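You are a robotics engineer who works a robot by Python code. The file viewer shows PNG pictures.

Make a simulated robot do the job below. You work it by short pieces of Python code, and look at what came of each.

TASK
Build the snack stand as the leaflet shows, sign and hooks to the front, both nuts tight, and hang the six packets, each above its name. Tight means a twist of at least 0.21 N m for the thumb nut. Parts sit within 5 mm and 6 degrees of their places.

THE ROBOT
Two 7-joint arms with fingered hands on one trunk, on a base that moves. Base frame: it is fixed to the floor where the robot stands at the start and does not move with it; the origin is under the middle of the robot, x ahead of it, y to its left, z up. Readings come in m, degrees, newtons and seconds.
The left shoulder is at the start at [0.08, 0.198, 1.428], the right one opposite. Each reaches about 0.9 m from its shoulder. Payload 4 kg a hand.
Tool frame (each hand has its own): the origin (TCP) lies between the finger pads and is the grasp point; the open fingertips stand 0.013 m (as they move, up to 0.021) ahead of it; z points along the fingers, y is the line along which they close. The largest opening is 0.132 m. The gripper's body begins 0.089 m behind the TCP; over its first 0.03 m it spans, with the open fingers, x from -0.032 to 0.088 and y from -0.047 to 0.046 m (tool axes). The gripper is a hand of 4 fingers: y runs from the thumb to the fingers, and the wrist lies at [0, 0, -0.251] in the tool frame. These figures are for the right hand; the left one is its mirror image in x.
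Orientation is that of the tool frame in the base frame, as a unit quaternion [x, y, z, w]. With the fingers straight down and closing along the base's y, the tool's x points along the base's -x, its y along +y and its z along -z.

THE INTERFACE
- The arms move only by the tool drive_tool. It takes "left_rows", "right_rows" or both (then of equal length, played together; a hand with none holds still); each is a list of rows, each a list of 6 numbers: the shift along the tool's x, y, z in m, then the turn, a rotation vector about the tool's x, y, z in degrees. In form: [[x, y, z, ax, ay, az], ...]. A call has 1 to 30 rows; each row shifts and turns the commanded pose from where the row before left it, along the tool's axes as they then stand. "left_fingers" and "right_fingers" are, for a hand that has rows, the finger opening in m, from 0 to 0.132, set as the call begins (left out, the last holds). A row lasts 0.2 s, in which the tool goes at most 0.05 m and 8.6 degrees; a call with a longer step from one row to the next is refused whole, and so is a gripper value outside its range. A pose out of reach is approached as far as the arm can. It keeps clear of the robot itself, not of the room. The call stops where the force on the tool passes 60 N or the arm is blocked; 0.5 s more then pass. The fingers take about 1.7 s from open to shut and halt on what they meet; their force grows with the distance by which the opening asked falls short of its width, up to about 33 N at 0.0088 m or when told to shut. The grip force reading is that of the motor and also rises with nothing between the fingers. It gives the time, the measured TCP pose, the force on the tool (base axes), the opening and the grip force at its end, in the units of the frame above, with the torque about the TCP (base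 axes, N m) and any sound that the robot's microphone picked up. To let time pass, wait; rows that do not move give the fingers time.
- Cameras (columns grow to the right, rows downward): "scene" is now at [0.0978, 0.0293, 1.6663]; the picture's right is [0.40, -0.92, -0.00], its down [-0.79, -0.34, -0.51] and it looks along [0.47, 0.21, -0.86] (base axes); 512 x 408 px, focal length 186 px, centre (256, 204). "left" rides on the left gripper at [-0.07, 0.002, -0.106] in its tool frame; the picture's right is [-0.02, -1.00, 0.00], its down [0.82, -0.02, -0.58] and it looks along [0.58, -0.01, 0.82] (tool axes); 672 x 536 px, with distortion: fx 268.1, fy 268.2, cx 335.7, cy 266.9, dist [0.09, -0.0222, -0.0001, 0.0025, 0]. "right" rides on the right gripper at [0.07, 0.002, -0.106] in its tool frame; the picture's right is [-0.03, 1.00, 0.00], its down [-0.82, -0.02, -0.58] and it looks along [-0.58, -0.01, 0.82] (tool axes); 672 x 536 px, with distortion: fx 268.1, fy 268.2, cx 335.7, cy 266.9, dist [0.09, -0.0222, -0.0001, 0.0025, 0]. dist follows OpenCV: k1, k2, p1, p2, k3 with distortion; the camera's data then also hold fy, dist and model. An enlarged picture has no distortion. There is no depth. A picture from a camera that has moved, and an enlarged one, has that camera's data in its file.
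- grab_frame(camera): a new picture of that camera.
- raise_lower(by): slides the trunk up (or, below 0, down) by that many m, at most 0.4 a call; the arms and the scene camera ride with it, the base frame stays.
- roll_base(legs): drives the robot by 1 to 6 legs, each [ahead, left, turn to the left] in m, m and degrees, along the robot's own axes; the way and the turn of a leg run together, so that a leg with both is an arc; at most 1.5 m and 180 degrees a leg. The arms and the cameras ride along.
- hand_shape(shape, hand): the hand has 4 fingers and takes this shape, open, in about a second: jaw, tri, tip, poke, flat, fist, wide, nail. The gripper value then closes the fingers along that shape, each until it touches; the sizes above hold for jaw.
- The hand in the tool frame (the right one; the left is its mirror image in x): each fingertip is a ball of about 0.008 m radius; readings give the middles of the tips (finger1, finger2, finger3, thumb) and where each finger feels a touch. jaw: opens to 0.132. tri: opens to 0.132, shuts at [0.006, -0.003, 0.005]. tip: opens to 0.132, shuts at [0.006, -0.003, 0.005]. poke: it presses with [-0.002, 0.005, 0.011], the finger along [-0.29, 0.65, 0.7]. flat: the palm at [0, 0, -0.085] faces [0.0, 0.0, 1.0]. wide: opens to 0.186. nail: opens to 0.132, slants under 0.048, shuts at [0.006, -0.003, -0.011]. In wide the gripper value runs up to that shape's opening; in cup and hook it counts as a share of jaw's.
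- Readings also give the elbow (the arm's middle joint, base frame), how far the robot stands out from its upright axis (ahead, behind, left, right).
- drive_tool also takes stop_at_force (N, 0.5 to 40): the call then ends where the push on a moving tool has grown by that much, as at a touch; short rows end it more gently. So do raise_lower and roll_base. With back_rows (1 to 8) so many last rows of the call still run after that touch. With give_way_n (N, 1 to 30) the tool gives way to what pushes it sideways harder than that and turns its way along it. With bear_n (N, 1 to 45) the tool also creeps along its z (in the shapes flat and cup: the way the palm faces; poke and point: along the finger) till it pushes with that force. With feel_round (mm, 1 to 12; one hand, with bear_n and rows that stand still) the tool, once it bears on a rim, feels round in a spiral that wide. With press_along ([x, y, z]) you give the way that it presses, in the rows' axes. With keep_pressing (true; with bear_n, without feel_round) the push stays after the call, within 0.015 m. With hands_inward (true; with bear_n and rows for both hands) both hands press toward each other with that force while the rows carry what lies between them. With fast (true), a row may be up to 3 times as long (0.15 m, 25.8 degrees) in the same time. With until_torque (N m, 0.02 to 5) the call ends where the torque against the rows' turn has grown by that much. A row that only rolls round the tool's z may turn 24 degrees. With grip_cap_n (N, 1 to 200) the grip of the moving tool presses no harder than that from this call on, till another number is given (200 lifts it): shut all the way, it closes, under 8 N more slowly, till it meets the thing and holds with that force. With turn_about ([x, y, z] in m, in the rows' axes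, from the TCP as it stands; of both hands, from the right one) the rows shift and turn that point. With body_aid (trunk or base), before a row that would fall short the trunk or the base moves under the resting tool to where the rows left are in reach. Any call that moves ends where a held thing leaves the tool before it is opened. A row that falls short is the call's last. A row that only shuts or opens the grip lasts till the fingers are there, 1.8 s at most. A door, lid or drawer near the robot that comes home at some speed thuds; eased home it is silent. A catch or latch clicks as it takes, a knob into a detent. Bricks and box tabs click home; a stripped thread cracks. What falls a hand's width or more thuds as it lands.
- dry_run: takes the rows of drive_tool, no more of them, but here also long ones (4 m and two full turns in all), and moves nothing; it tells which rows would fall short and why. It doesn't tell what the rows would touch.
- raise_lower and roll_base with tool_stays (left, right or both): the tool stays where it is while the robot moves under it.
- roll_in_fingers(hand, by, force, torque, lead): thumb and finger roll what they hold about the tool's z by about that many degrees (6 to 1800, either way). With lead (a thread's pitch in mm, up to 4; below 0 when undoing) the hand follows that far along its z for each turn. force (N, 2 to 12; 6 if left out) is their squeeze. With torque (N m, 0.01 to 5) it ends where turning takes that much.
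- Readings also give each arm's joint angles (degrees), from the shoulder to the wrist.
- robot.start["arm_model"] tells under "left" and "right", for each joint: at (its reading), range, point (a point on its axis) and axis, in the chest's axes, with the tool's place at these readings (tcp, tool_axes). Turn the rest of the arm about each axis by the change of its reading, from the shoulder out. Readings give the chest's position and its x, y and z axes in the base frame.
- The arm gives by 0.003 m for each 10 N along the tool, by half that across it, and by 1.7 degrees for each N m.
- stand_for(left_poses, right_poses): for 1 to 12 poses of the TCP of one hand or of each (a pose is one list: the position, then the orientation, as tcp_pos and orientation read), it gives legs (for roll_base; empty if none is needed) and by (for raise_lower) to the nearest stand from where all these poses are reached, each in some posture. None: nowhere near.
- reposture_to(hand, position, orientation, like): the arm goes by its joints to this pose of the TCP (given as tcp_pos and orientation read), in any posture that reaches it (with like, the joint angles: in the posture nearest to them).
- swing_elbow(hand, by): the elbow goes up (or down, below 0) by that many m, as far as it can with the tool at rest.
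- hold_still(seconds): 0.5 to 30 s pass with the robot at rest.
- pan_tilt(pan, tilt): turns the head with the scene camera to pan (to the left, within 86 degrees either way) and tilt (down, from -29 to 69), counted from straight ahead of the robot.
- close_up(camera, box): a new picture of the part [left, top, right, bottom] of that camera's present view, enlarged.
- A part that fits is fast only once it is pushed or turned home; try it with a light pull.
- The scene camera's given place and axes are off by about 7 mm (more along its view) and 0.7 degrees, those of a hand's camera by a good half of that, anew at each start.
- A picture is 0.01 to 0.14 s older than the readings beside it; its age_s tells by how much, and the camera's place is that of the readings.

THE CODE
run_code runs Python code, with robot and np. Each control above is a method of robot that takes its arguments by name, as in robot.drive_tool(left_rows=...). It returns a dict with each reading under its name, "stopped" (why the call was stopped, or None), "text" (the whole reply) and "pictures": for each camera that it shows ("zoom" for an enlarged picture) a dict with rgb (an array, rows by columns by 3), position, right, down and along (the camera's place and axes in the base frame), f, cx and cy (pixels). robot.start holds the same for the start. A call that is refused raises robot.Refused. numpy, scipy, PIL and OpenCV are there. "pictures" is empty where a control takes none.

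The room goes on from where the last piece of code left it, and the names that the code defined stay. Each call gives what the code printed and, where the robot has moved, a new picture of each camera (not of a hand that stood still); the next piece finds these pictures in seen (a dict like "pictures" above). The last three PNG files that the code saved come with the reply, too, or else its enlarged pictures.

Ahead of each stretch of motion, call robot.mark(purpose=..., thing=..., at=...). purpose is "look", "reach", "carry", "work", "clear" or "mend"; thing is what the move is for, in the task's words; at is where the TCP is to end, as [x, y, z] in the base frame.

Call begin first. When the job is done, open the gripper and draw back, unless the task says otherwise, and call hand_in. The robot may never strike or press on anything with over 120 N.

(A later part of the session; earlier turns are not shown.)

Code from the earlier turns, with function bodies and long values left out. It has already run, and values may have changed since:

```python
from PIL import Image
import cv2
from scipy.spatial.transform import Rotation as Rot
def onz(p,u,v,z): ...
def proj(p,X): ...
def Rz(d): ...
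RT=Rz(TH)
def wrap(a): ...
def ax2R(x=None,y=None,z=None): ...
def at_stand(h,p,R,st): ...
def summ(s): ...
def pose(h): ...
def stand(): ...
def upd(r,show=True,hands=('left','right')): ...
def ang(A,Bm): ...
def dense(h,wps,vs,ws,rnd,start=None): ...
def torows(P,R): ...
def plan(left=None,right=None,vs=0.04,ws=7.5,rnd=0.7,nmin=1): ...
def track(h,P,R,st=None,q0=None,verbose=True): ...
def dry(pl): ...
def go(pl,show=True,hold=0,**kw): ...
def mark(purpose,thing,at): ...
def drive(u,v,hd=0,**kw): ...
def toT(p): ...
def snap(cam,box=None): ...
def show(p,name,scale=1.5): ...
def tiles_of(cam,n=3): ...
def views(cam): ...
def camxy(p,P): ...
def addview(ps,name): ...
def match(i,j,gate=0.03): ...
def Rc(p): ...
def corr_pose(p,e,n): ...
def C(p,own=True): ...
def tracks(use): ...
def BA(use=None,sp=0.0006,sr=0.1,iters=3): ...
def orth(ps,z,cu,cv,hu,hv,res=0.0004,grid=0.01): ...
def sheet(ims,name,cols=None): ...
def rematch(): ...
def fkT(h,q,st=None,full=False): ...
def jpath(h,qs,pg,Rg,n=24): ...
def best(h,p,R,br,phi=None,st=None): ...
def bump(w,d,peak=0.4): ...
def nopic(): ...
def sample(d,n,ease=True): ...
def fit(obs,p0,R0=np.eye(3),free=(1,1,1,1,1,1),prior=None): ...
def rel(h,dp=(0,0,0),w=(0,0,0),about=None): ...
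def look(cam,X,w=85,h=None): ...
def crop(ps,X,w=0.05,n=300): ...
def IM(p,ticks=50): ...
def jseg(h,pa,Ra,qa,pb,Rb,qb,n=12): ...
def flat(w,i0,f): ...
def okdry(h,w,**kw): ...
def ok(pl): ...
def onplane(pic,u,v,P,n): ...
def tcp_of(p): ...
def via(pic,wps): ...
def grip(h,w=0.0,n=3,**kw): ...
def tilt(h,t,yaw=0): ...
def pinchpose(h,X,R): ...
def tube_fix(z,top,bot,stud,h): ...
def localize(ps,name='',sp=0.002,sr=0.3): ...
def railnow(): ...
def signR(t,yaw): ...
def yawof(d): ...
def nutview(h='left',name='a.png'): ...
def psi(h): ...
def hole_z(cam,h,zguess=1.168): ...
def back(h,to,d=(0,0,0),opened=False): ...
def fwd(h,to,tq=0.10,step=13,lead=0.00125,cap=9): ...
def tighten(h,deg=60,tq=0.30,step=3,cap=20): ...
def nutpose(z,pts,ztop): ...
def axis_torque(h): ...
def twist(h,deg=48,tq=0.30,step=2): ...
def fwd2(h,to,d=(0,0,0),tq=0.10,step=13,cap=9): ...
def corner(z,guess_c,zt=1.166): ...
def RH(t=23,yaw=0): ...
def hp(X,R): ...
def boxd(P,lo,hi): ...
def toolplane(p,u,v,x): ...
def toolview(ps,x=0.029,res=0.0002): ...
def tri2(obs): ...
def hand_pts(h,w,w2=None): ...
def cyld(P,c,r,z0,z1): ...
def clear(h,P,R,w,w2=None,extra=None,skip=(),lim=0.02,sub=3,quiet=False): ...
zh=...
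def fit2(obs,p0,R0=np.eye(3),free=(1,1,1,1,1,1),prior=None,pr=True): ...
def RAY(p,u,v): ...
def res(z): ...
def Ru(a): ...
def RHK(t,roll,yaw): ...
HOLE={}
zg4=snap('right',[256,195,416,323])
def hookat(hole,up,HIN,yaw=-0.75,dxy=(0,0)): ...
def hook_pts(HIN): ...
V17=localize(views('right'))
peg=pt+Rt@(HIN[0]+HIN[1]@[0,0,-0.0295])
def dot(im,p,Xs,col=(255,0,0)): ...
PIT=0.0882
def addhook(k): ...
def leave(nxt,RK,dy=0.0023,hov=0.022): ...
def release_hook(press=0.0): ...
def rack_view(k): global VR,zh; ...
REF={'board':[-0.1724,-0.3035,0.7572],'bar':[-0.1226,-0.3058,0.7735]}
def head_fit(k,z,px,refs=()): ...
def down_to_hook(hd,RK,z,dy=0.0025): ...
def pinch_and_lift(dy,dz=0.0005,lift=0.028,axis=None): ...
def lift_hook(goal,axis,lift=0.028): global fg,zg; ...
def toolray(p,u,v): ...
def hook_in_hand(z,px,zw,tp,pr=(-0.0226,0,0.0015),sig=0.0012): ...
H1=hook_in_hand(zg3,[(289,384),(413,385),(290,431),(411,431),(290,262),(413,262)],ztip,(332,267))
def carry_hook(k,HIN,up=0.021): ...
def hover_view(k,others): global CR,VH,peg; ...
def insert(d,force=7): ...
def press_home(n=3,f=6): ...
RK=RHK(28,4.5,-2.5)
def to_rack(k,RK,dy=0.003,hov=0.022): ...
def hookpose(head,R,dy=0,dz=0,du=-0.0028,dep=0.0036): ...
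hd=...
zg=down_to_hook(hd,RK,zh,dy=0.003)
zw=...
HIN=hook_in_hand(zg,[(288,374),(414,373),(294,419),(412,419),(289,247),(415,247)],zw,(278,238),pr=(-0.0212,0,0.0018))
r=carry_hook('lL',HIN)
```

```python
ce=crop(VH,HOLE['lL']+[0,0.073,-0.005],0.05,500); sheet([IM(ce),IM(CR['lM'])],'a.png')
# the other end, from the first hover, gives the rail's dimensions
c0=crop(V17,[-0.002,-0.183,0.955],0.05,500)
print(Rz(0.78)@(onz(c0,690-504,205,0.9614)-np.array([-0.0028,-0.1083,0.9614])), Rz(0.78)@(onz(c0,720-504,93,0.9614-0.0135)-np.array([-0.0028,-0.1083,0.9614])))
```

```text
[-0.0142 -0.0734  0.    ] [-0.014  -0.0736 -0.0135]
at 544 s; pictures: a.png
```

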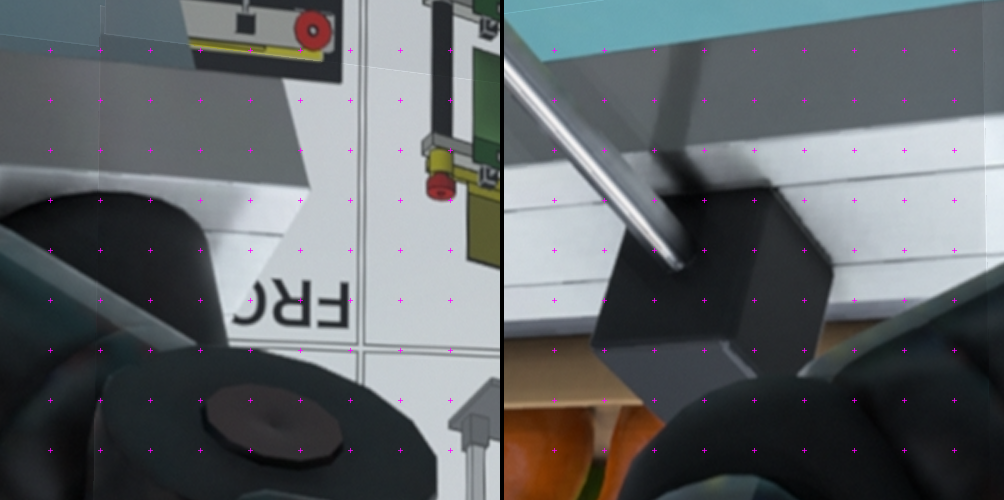

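```python
cm=CR['lM']
obs=[(ce,310,188,(-0.014,0.0735,0)),(ce,283,79,(-0.014,0.0735,-0.0135)),(ce,284,235,(-0.0065,0.0735,0)),
     (cm,591-504,345,(-0.0083,-PIT-0.0079,0.0169)),(cm,728-504,340,(-0.0083,-PIT+0.0079,0.0169)),(cm,772-504,184,(-0.0080,-PIT+0.0079,0.0))]
q,qR=fit2(obs,HOLE['lL'],Rz(-0.78),free=(1,1,1,0,0,0))
q2,qR=fit2(obs,HOLE['lL'],Rz(-0.78),prior=[0.01,0.01,0.01,0.003,0.0001,0.003])
print(q2-peg)
```

```text
fit [-0.0023  0.0668  0.9604] rot [ 0.    0.   -0.78] res mm [0.51 0.3  0.56 0.68 0.63 0.25]
  fit [-0.0023  0.0668  0.9604] rot [-0.19 -0.   -0.54] res mm [0.15 0.13 0.19 0.38 0.35 0.21]
[-0.0018 -0.001  -0.0099]
at 544 s; pictures: none, as the robot has not moved
```

```python
def insert(d,force=7):
    p_,R_=pose('right'); w=[(p_+[d[0],d[1],min(0,d[2]+0.005)],R_),(p_+[d[0],d[1],d[2]-0.0125-0.006],R_)]
    pl=plan(right=w,vs=0.0035,rnd=0.3); z0=p_[2]
    r=go(pl,stop_at_force=force); print('sank',round(z0-pose('right')[0][2],4),'expected',round(0.0125-d[2],4))
    zi=snap('right',[256,195,416,323]); sheet([IM(zi)],'a.png'); return r
r=insert(q2-peg,6)
```

```text
t 545.9 stopped: stopped in row 7 (right hand): the force on the tool changed by as much as was asked; the commanded pose now lies on the row's line, as far along as the tool got stand [-0.616 -0.148 -0.113  1.422]
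  right [-0.0189  0.0703  0.9801] x [-0.887  0.008 -0.462] z [ 0.461 -0.034 -0.887] F [-0.5  0.3  1.7] M [ 0.04 -0.02 -0.01] w 0.0121 gf 18.0 q [-47  43  22  21   1 -82 -14] elb [-0.346 -0.145  1.259]
  extra {'right_touch': [None, [-0.0181, 0.0085, 0.0034], [-0.018, -0.0076, 0.0044], None], "right joints allow a turn about the tool's z of": [180.0, -150.0], 'stopped in row 7 (right hand)': "the force on the tool changed by as much as was asked; the commanded pose now lies on the row's line, as far along as the tool got"}
sank 0.0118 expected 0.0224
at 546 s; pictures: scene, right, a.png
```

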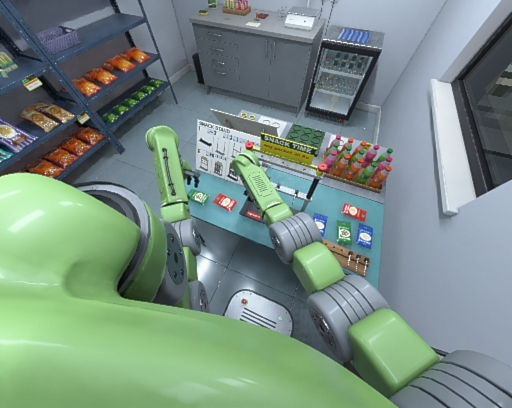

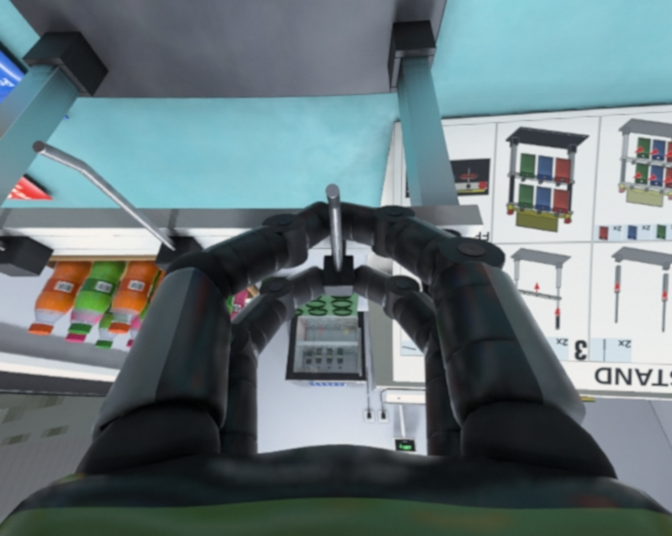

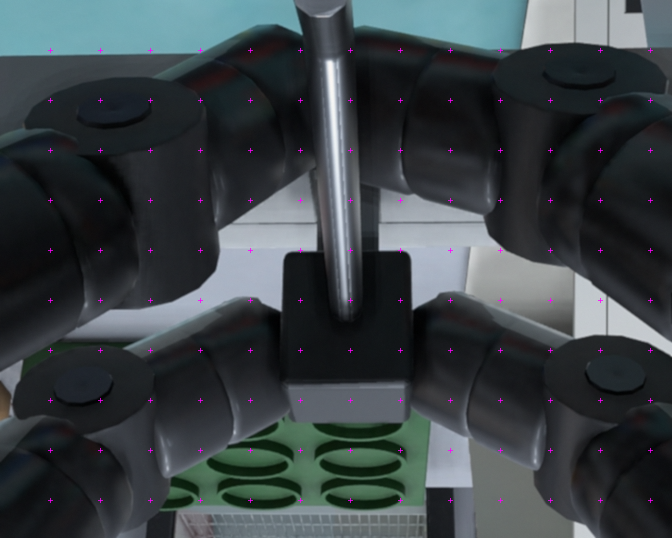

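```python
zz=snap('right',[312,222,368,267]); VH=localize(views('right')); nopic()
zz2=dict(zz); zz2['rgb']=(255*(zz['rgb']/255)**0.6).astype(np.uint8)
ce=crop(VH,HOLE['lL']+[0,0.073,-0.005],0.05,500); cm=crop(VH,HOLE['lM'],0.05,500)
sheet([IM(zz2),IM(ce),IM(cm)],'a.png')
zg=snap('right',[256,195,416,323]); zw=snap('right',[300,150,380,214]); sheet([IM(zg),IM(zw)],'b.png')
```

```text
localize right 0 of 11 [ 0.15  0.66  0.02 -0.08  0.02  0.07]
at 546 s; pictures: z.png, b.png
```

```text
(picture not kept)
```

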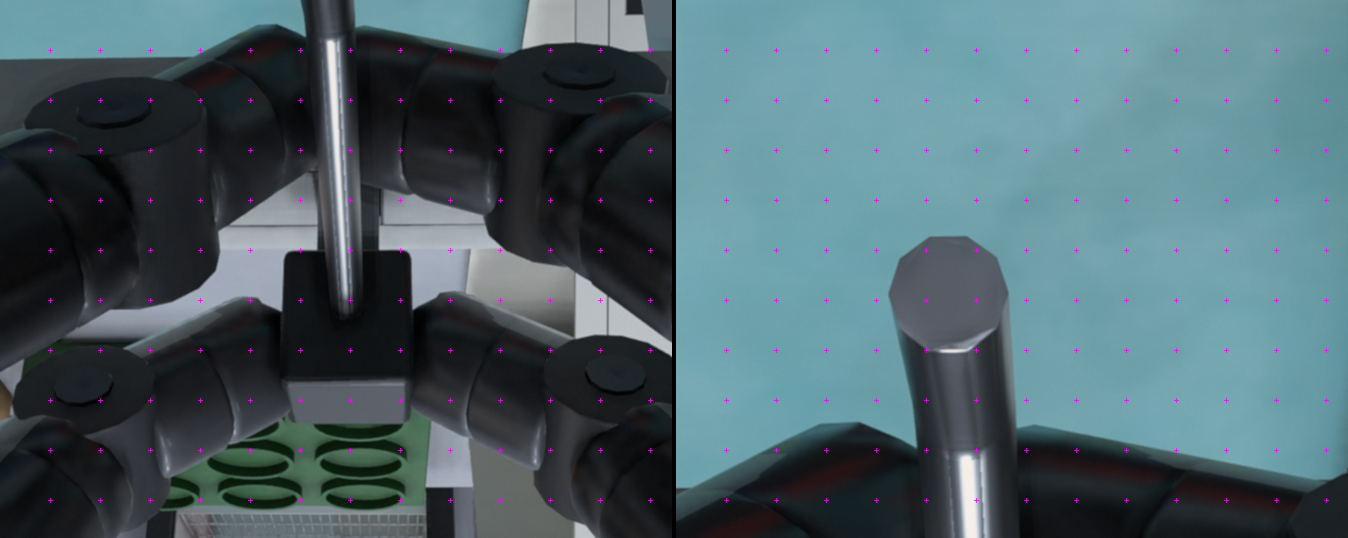

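```python
zz=snap('right',[312,222,368,267]); zz2=dict(zz); zz2['rgb']=(255*(zz['rgb']/255)**0.6).astype(np.uint8)
sheet([IM(zz2)],'a.png'); sheet([IM(ce),IM(cm)],'b.png')
```

```text
at 546 s; pictures: a.png, b.png
```

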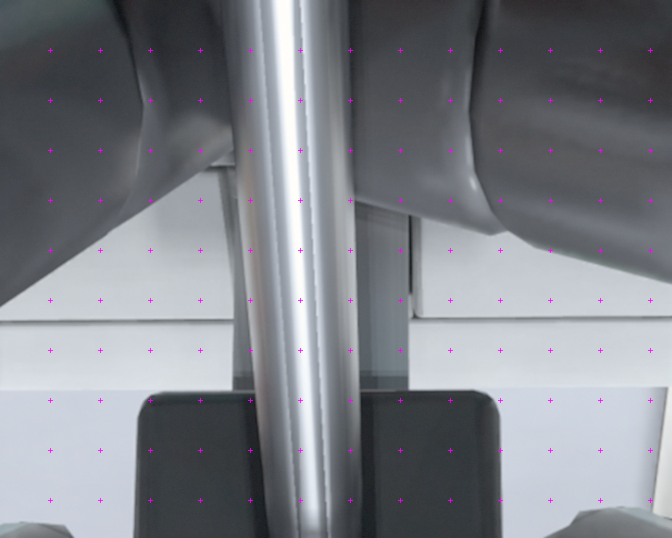

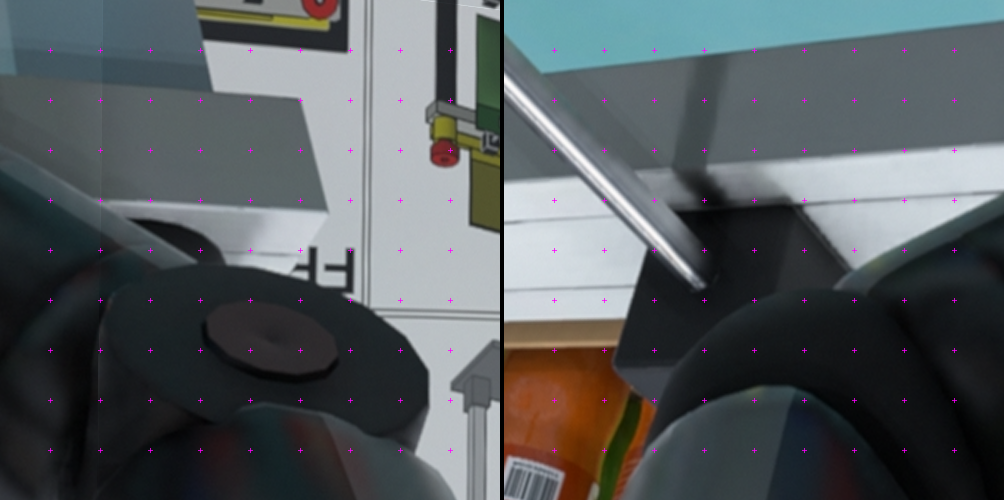

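```python
p_,R_=pose('right'); pl=plan(right=[(p_+[-0.001,0,-0.002],R_),(p_+[-0.001,0,-0.015],R_)],vs=0.003,rnd=0.3)
r=go(pl,stop_at_force=7); print(p_[2]-pose('right')[0][2])
zi=snap('right',[256,195,416,323]); sheet([IM(zi)],'a.png')
```

```text
t 547.5 stopped: stopped in row 4 (right hand): the force on the tool changed by as much as was asked; the commanded pose now lies on the row's line, as far along as the tool got stand [-0.616 -0.149 -0.118  1.422]
  right [-0.0201  0.0671  0.9804] x [-0.886  0.008 -0.463] z [ 0.463 -0.035 -0.886] F [-1.1 -1.1  3.4] M [-0.   -0.08  0.02] w 0.0121 gf 18.7 q [-47  42  23  22   1 -83 -14] elb [-0.348 -0.144  1.258]
  extra {'right_touch': [None, [-0.0184, 0.0079, 0.0044], [-0.0185, -0.0076, 0.0049], None], "right joints allow a turn about the tool's z of": [180.0, -150.0], 'stopped in row 4 (right hand)': "the force on the tool changed by as much as was asked; the commanded pose now lies on the row's line, as far along as the tool got"}
-0.000300000000000078
at 548 s; pictures: scene, a.png
```

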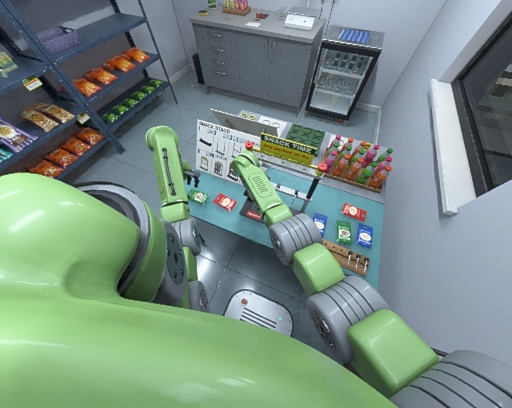

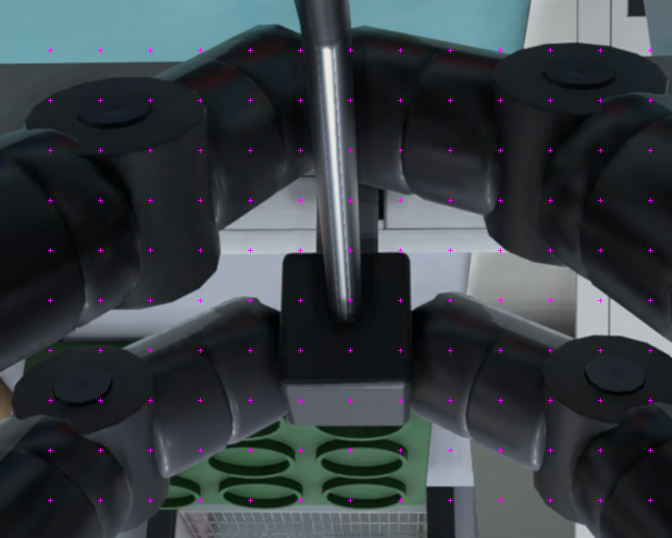

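```python
r=upd(robot.hold_still(seconds=0.8),hands=('right',)); print(RT.T@np.array(r['right_mean force']))
zz=snap('right',[312,222,368,267]); zz2=dict(zz); zz2['rgb']=(255*(zz['rgb']/255)**0.6).astype(np.uint8)
VH=views('right'); ce=crop(VH,HOLE['lL']+[0,0.073,-0.005],0.05,500); cm=crop(VH,HOLE['lM'],0.05,500)
zg=snap('right',[256,195,416,323]); zw=snap('right',[300,150,380,214])
sheet([IM(zz2),IM(ce)],'a.png'); sheet([IM(zg),IM(zw)],'b.png'); sheet([IM(cm)],'c.png')
```

```text
t 548.3 stopped: None stand [-0.617 -0.149 -0.113  1.422]
  right [-0.0222  0.0679  0.9809] x [-0.886  0.008 -0.463] z [ 0.463 -0.035 -0.886] F [0.2 0.1 3. ] M [ 0.01 -0.08  0.  ] w 0.0121 gf 18.6 q [-47  42  23  22   1 -83 -14] elb [-0.348 -0.144  1.258]
  extra {'left_mean force': [-0.05, 0.32, 0.03], 'right_mean force': [0.11, 0.54, 2.56], 'right_touch': [None, [-0.0178, 0.0087, 0.0042], [-0.0186, -0.0073, 0.0036], None]}
[0.2066 0.5109 2.56  ]
at 548 s; pictures: scene, a.png, b.png, c.png
```

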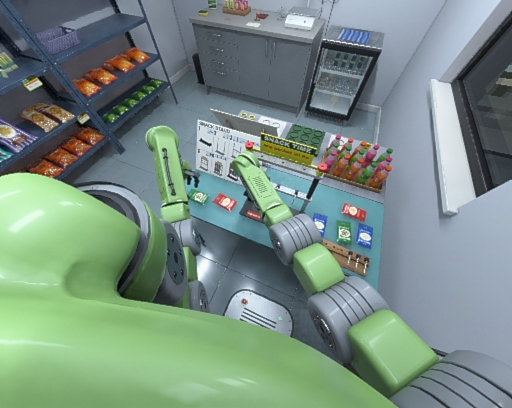

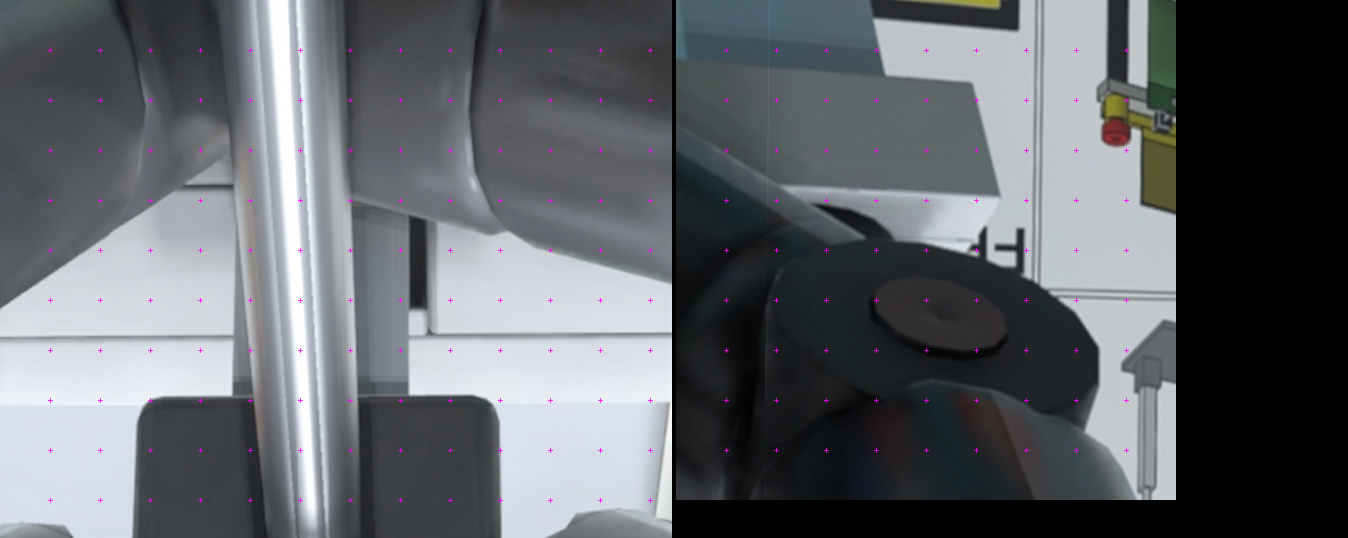

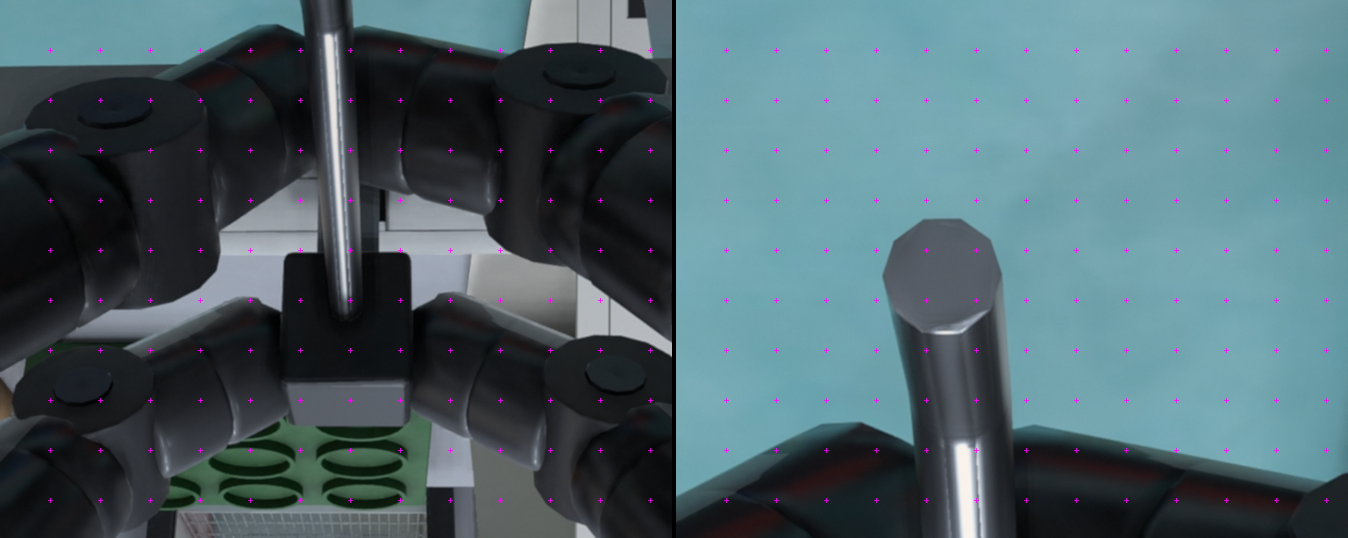

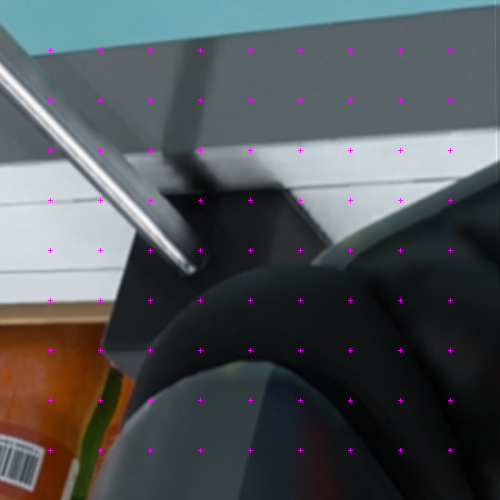

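```python
H3=hook_in_hand(zg,[(283,381),(411,379),(290,426),(410,425),(284,254),(412,253)],zw,(266,275),pr=(-0.0212,0,0.0015))
obs=[(ce,1001-676,197,(-0.014,0.0735,0)),(ce,972-676,83,(-0.014,0.0735,-0.0135)),(cm,102,350,(-0.0083,-PIT-0.0079,0.0169)),(cm,282,186,(-0.0080,-PIT+0.0079,0.0)),(zz,430,334,(0.0065,0.00435,0)),(zz,430,334,(0.0065,0.00435,0))]
q2,qR=fit2(obs,HOLE['lL'],Rz(-0.78),prior=[0.01,0.01,0.01,0.003,0.0001,0.003])
pt,Rt=tcp_of(zg); peg=pt+Rt@(H3[0]+H3[1]@[0,0,-0.0295]); print('peg',peg,'hole-peg',q2-peg,'hook rot',np.degrees(Rot.from_matrix(Rt@H3[1]).as_rotvec()))
o,d=RAY(zg,346,320); print('view dir',d)
```

```text
in hand [-0.0214 -0.0003  0.0005] rot [-1.4  1.9  0. ] hand for upright [ -1.4 -27.9  -0.3]
  fit [-0.0019  0.0683  0.9599] rot [-0.12 -0.   -0.58] res mm [0.11 0.14 0.39 0.31 0.09 0.09]
peg [-0.0032  0.0675  0.96  ] hole-peg [ 0.0013  0.0008 -0.0001] hook rot [-0.238   0.3954 -0.7648]
view dir [ 0.8964 -0.0425 -0.4412]
at 548 s; pictures: none, as the robot has not moved
```

```python
R_=pose('right')[1]; dn=[float(x) for x in R_.T@np.array([0,0,-1.0])]; z0=pose('right')[0][2]
row=lambda d:[float(x) for x in R_.T@np.array(d)]+[0,0,0]
r=upd(robot.drive_tool(right_rows=[row([0.0004,0.0004,0])]*2+[row([0,0.0003,0])]+[[0]*6]*6,bear_n=3,press_along=dn),hands=('right',)); print(z0-pose('right')[0][2])
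zi=snap('right',[256,195,416,323]); zz=snap('right',[312,222,368,267]); sheet([IM(zi),IM(zz)],'a.png')
```

```text
t 550.3 stopped: None stand [-0.617 -0.149 -0.118  1.422]
  right [-0.0202  0.0694  0.9814] x [-0.886  0.01  -0.463] z [ 0.463 -0.035 -0.886] F [0.2 0.5 3.6] M [-0.03 -0.    0.  ] w 0.0121 gf 19.5 q [-47  43  22  21   1 -82 -14] elb [-0.346 -0.145  1.26 ]
  extra {'left_mean force': [0.16, 0.26, -0.05], 'right_mean force': [0.43, -0.53, 3.04], 'right_touch': [None, [-0.0178, 0.0079, 0.0043], [-0.0174, -0.008, 0.0039], None], "right joints allow a turn about the tool's z of": [180.0, -150.0]}
-0.000500000000000056
at 550 s; pictures: scene, a.png
```

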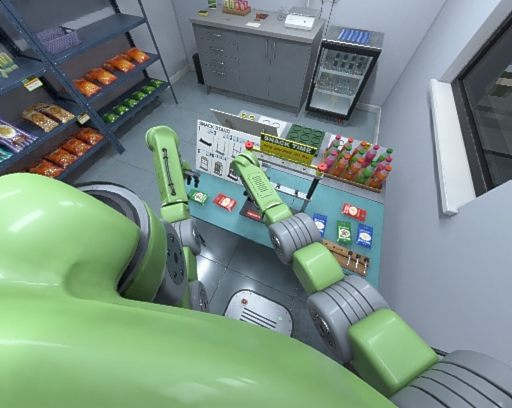

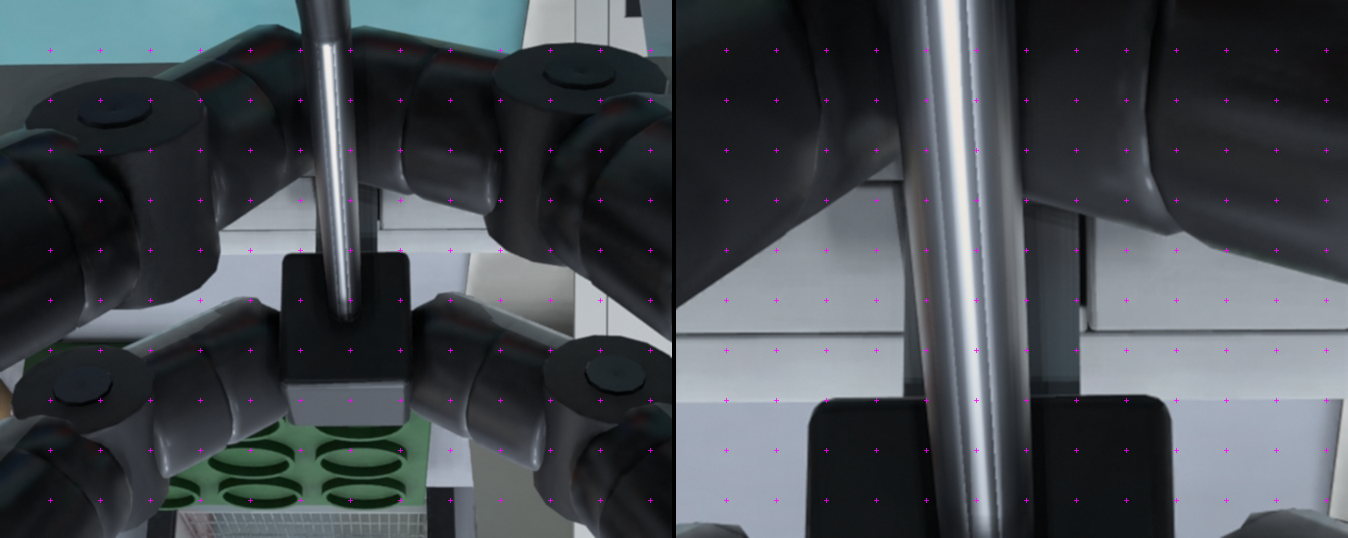

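```python
z0=pose('right')[0][2]
r=upd(robot.drive_tool(right_rows=[row([0.0003,0,0.0015]),row([0.0014,0.0001,0.0]),row([0,0,-0.001])]+[row([0,0,-0.002])]*8,stop_at_force=6),hands=('right',)); print(z0-pose('right')[0][2])
zi=snap('right',[256,195,416,323]); zz=snap('right',[312,222,368,267]); sheet([IM(zi),IM(zz)],'a.png')
```

```text
t 552.1 stopped: stopped in row 7 (right hand): the force on the tool changed by as much as was asked; the commanded pose now lies on the row's line, as far along as the tool got stand [-0.617 -0.149 -0.113  1.422]
  right [-0.0186  0.0691  0.9806] x [-0.887  0.008 -0.462] z [ 0.461 -0.033 -0.887] F [-1.1 -0.6  3. ] M [-0.03 -0.03  0.01] w 0.0121 gf 18.9 q [-47  44  21  21   1 -82 -14] elb [-0.345 -0.142  1.262]
  extra {'right_touch': [None, [-0.0179, 0.0074, 0.0043], [-0.0176, -0.0078, 0.0038], None], "right joints allow a turn about the tool's z of": [180.0, -150.0], 'stopped in row 7 (right hand)': "the force on the tool changed by as much as was asked; the commanded pose now lies on the row's line, as far along as the tool got"}
0.0008000000000000229
at 552 s; pictures: scene, a.png
```

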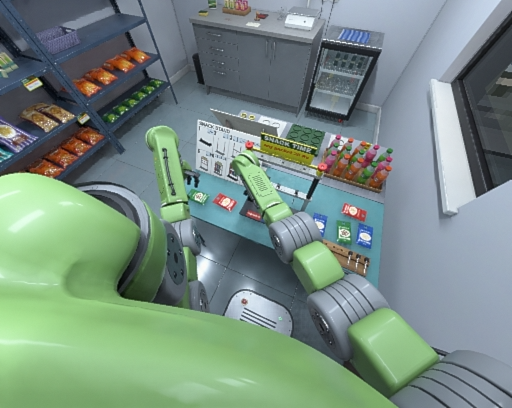

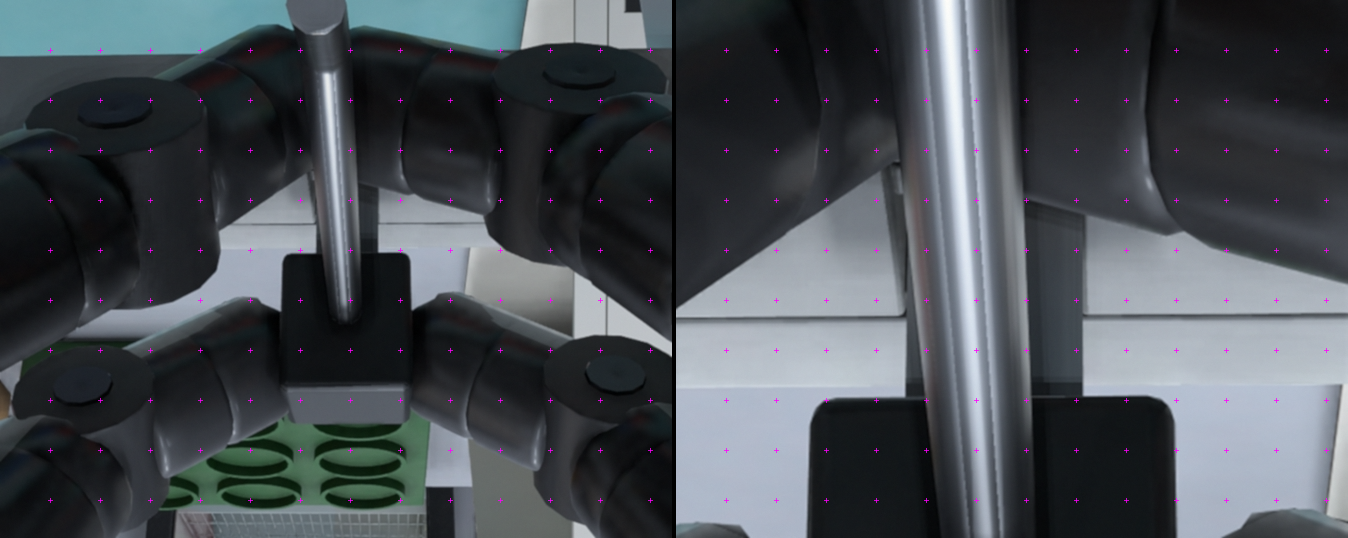

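```python
def rail_rows(z,rows,col):
    "u-offsets: intersect picture rows with plane; helper"
    return [RAY(z,col,r_) for r_ in rows]
Z_contact=(snap('right',[256,195,416,323]),snap('right',[300,160,380,224]),snap('right',[312,222,368,267]),views('right'))
mark('mend','hook',pose('right')[0]+[0,0,0.004])
r=upd(robot.drive_tool(right_rows=[row([0,0,0.0025])]*2+[[0]*6]*2),hands=('right',))
zg=snap('right',[256,195,416,323]); zw=snap('right',[300,160,380,224]); zz=snap('right',[312,222,368,267])
sheet([IM(Z_contact[0]),IM(Z_contact[1])],'a.png'); sheet([IM(zg),IM(zw)],'b.png'); zz2=dict(zz); zz2['rgb']=(255*(zz['rgb']/255)**0.6).astype(np.uint8); sheet([IM(zz2)],'c.png')
```

```text
t 553.2 stopped: None stand [-0.617 -0.149 -0.118  1.422]
  right [-0.0201  0.0701  0.9833] x [-0.887  0.008 -0.462] z [ 0.461 -0.033 -0.887] F [0.4 0.3 0.3] M [-0.03  0.02  0.02] w 0.0121 gf 19.0 q [-47  44  22  21   1 -82 -14] elb [-0.346 -0.144  1.264]
  extra {'left_mean force': [0.06, -0.2, 0.57], 'right_mean force': [0.35, -0.18, -0.13], 'right_touch': [None, [-0.0175, 0.008, 0.004], [-0.017, -0.0079, 0.0045], None], "right joints allow a turn about the tool's z of": [180.0, -150.0]}
at 553 s; pictures: scene, right, a.png, b.png, c.png
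```

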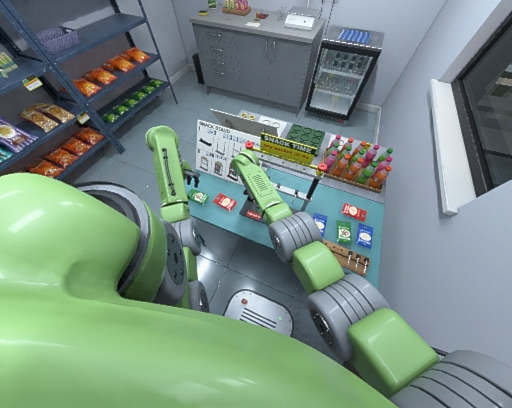

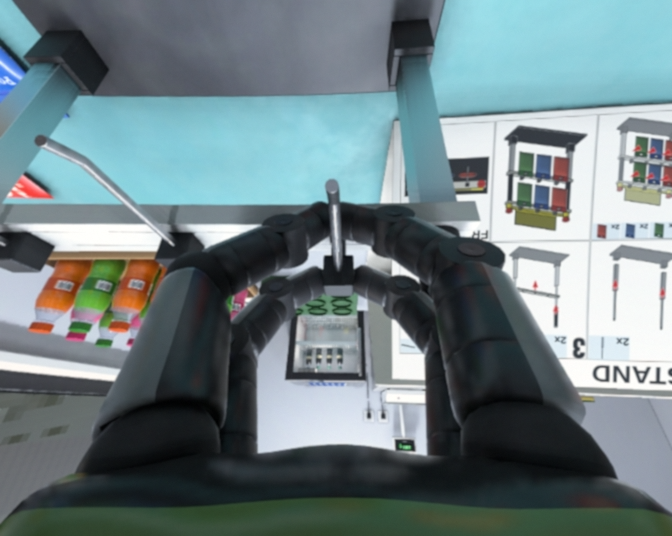

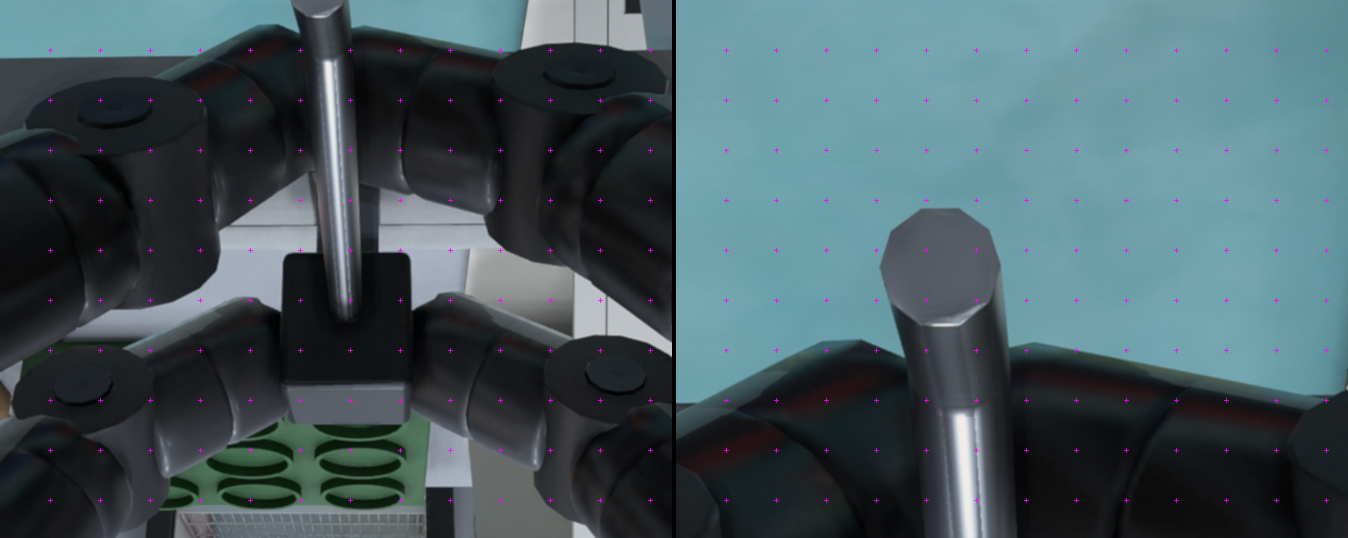

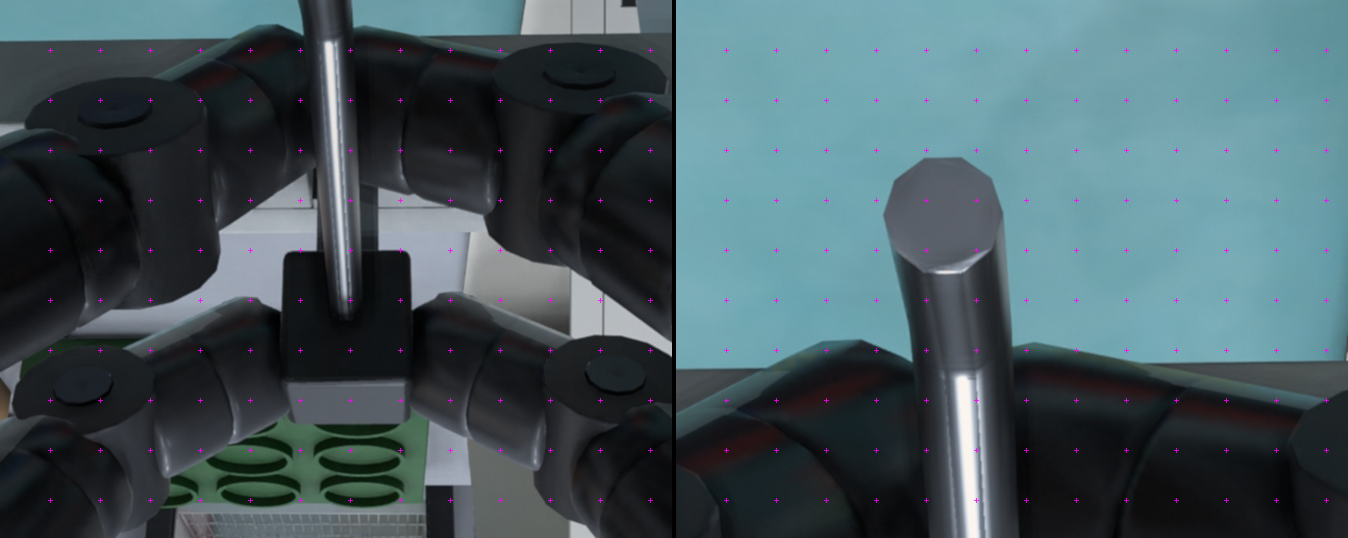

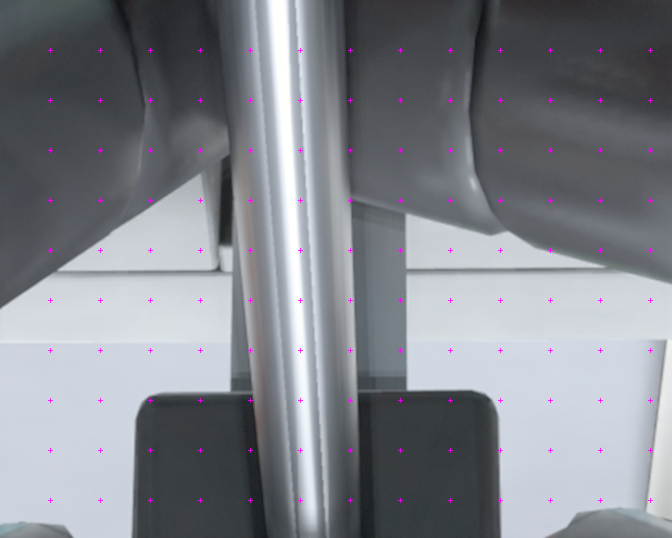

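```python
VH=views('right')
def g8(c): return cv2.cvtColor(c['rgb'],cv2.COLOR_RGB2GRAY).astype(np.float32)
def track_pt(Sa,Sb,X,w=0.03,n=400,t=70):
    "the world point X of set a, found again in set b; gives the ray in b"
    a=crop(Sa,X,w,n); b=crop(Sb,X,w,n); A=g8(a)[n//2-t:n//2+t,n//2-t:n//2+t]; m=cv2.matchTemplate(g8(b),A,cv2.TM_CCOEFF_NORMED); _,sc,_,(x,y)=cv2.minMaxLoc(m)
    f=lambda l,c,r_:0.5*(l-r_)/(l-2*c+r_)
    if 0<x<m.shape[1]-1 and 0<y<m.shape[0]-1: x,y=x+f(*m[y,x-1:x+2]),y+f(*m[y-1:y+2,x])
    return RAY(b,x+t,y+t),sc,a,b
SC=Z_contact[3]
ceC=crop(SC,HOLE['lL']+[0,0.073,-0.005],0.05,500); cmC=crop(SC,HOLE['lM'],0.05,500); ce=crop(VH,HOLE['lL']+[0,0.073,-0.005],0.05,500); cm=crop(VH,HOLE['lM'],0.05,500)
sheet([IM(ceC),IM(cmC),IM(ce),IM(cm)],'a.png',2)
```

```text
at 553 s; pictures: a.png
```

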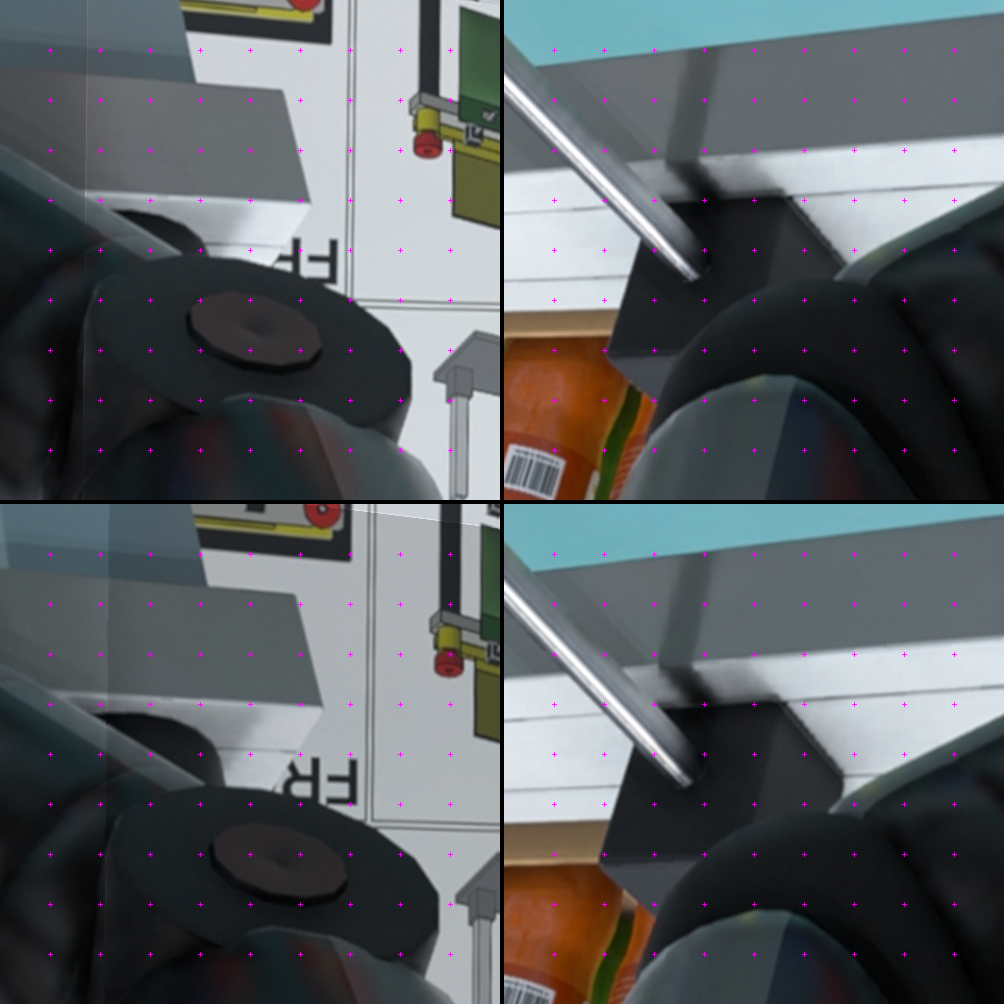

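```python
def rfit(ce,cm,px):
    obs=[(ce,*px[0],(-0.014,0.0735,0)),(ce,*px[1],(-0.014,0.0735,-0.0135)),(cm,*px[2],(-0.0083,-PIT-0.0079,0.0169)),(cm,*px[3],(-0.0080,-PIT+0.0079,0.0))]
    return fit2(obs,HOLE['lL'],Rz(-0.58)@Ru(-0.15),prior=[0.01,0.01,0.01,0.0005,0.0001,0.0005])[0]
qC=rfit(ceC,cmC,[(311,204),(283,90),(607-504,356),(782-504,191)]); qN=rfit(ce,cm,[(323,708-504),(295,594-504),(599-504,863-504),(775-504,696-504)])
HCc=hook_in_hand(Z_contact[0],[(282,381),(412,380),(289,422),(410,421),(284,254),(412,253)],Z_contact[1],(264,267),pr=(-0.0212,0,0.001),sig=0.0005)
HN_=hook_in_hand(zg,[(282,379),(412,378),(289,423),(410,422),(284,252),(412,251)],zw,(267,215),pr=(-0.0212,0,0.001),sig=0.0005)
for nm,q_,H_,z_ in(('contact',qC,HCc,Z_contact[0]),('now',qN,HN_,zg)):
    pt,Rt=tcp_of(z_); peg=pt+Rt@(H_[0]+H_[1]@[0,0,-0.0295]); print(nm,'hole-peg',np.round((q_-peg)*1000,2),'hook rot',np.round(np.degrees(Rot.from_matrix(Rt@H_[1]).as_rotvec()),1))
```

```text
fit [-0.0005  0.0674  0.9598] rot [-0.14  0.   -0.58] res mm [0.02 0.14 0.49 0.6 ]
  fit [-0.0021  0.0679  0.9612] rot [-0.15  0.   -0.58] res mm [0.02 0.11 0.57 0.65]
in hand [-0.0214 -0.0003  0.0008] rot [-1.5  4.5  0. ] hand for upright [ -1.5 -30.5  -0.3]
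in hand [-0.0213 -0.0003  0.0008] rot [-1.4  2.9  0.1] hand for upright [ -1.4 -28.9  -0.3]
contact hole-peg [ 0.47 -0.5   0.26] hook rot [-0.1  2.9 -0.8]
now hole-peg [-0.21 -1.16 -2.46] hook rot [-0.2  1.5 -0.8]
at 553 s; pictures: none, as the robot has not moved
```

```python
def hproj(z,H_,X):
    pt,Rt=tcp_of(z); return proj(C(z),np.array([pt+Rt@(H_[0]+H_[1]@np.array(x)) for x in X]))
for L in(0.011,0.0125,0.014): print(L,np.round(hproj(zg4,H1,[[-0.0032,0,-0.0169-L],[-0.004,0,-0.0169-L+0.0015],[-0.0079,0,-0.0169],[-0.0079,0,0],[0.0079,0,0]])[:,1],1))
im=Image.fromarray((255*(zg4['rgb']/255)**0.6).astype(np.uint8)).crop((290,160,420,290)).resize((780,780),Image.BICUBIC)
im2=Image.fromarray((255*(Z_contact[2]['rgb']/255)**0.6).astype(np.uint8)).crop((180,130,460,410)).resize((780,780),Image.BICUBIC)
sheet([im,im2],'a.png')
```

```text
0.011 [209.8 215.9 262.1 382.9 431.9]
0.0125 [200.6 206.6 262.1 382.9 431.9]
0.014 [191.5 197.4 262.1 382.9 431.9]
at 553 s; pictures: a.png
```

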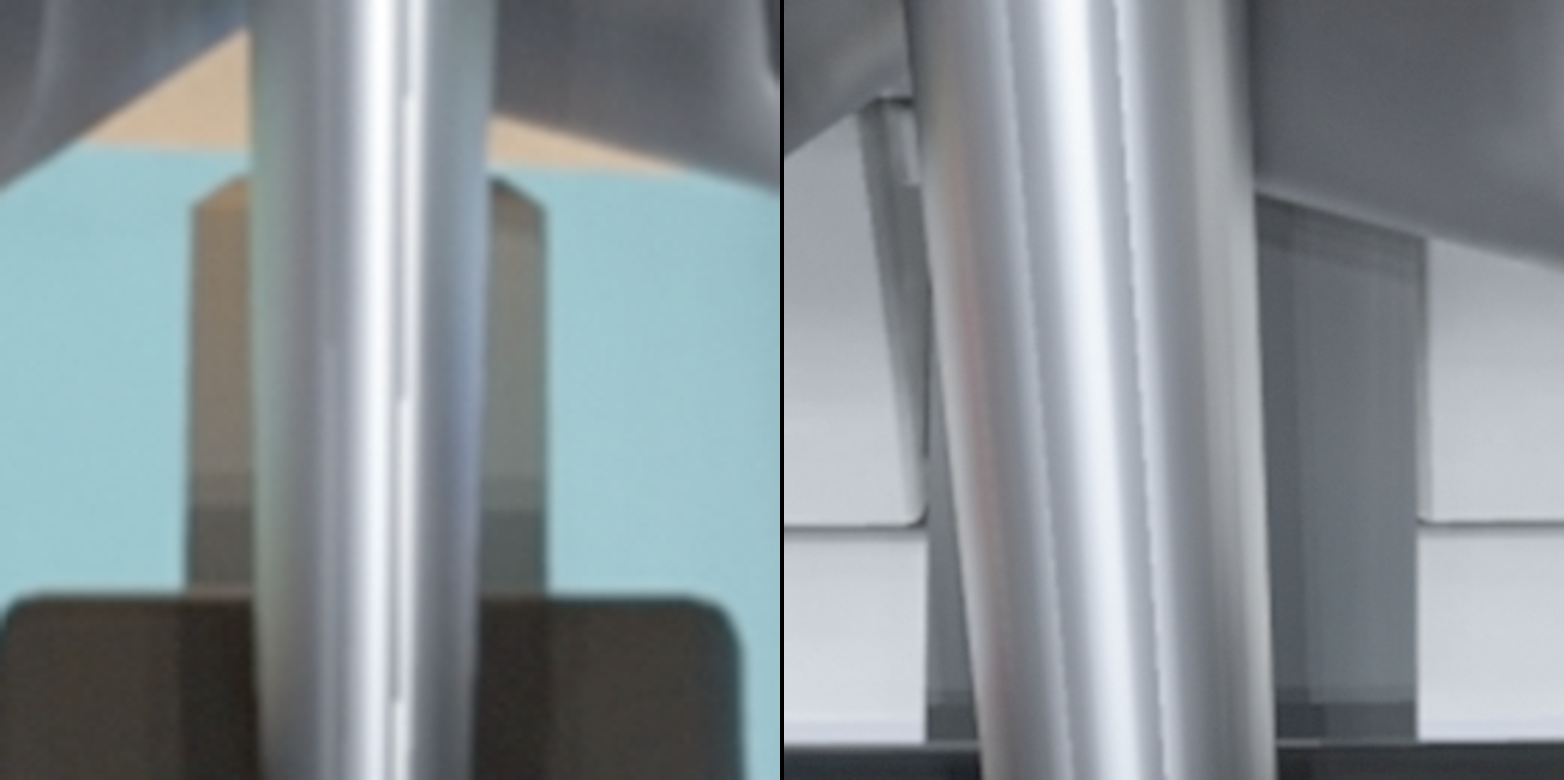

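```python
mark('carry','hook',hookat(HOLE['lL'],0,HN_)[0])
p_,R_=pose('right'); tipw=p_+R_@(HN_[0]+HN_[1]@[0,0,-0.031])
g=rel('right',[0.0021,-0.0006,0],[0,-1.3,0],about=tipw)
pl=plan(right=[g],nmin=2); rows=torows(*pl['right']); R2=g[1]; row=lambda d:[float(x) for x in R2.T@np.array(d)]+[0,0,0]
r=upd(robot.drive_tool(right_rows=rows+[row([0,0,-0.002])]*10,stop_at_force=6),hands=('right',)); print(p_[2]-pose('right')[0][2])
zi=snap('right',[256,195,416,323]); zz=snap('right',[312,222,368,267]); sheet([IM(zi),IM(zz)],'a.png')
```

```text
t 556.4 stopped: stopped in row 12 (right hand): the force on the tool changed by as much as was asked; the commanded pose now lies on the row's line, as far along as the tool got stand [-0.618 -0.149 -0.118  1.422]
  right [-0.0173  0.0679  0.9667] x [-0.874  0.009 -0.485] z [ 0.485 -0.035 -0.874] F [-1.8  0.3  2.2] M [ 0.   -0.05  0.02] w 0.0121 gf 19.4 q [-47  44  19  21  -2 -78 -14] elb [-0.344 -0.141  1.258]
  extra {'right_touch': [None, [-0.0181, 0.0082, 0.0038], [-0.0188, -0.008, 0.0044], None], "right joints allow a turn about the tool's z of": [180.0, -150.0], 'stopped in row 12 (right hand)': "the force on the tool changed by as much as was asked; the commanded pose now lies on the row's line, as far along as the tool got"}
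0.016599999999999948
at 556 s; pictures: scene, right, a.png
```

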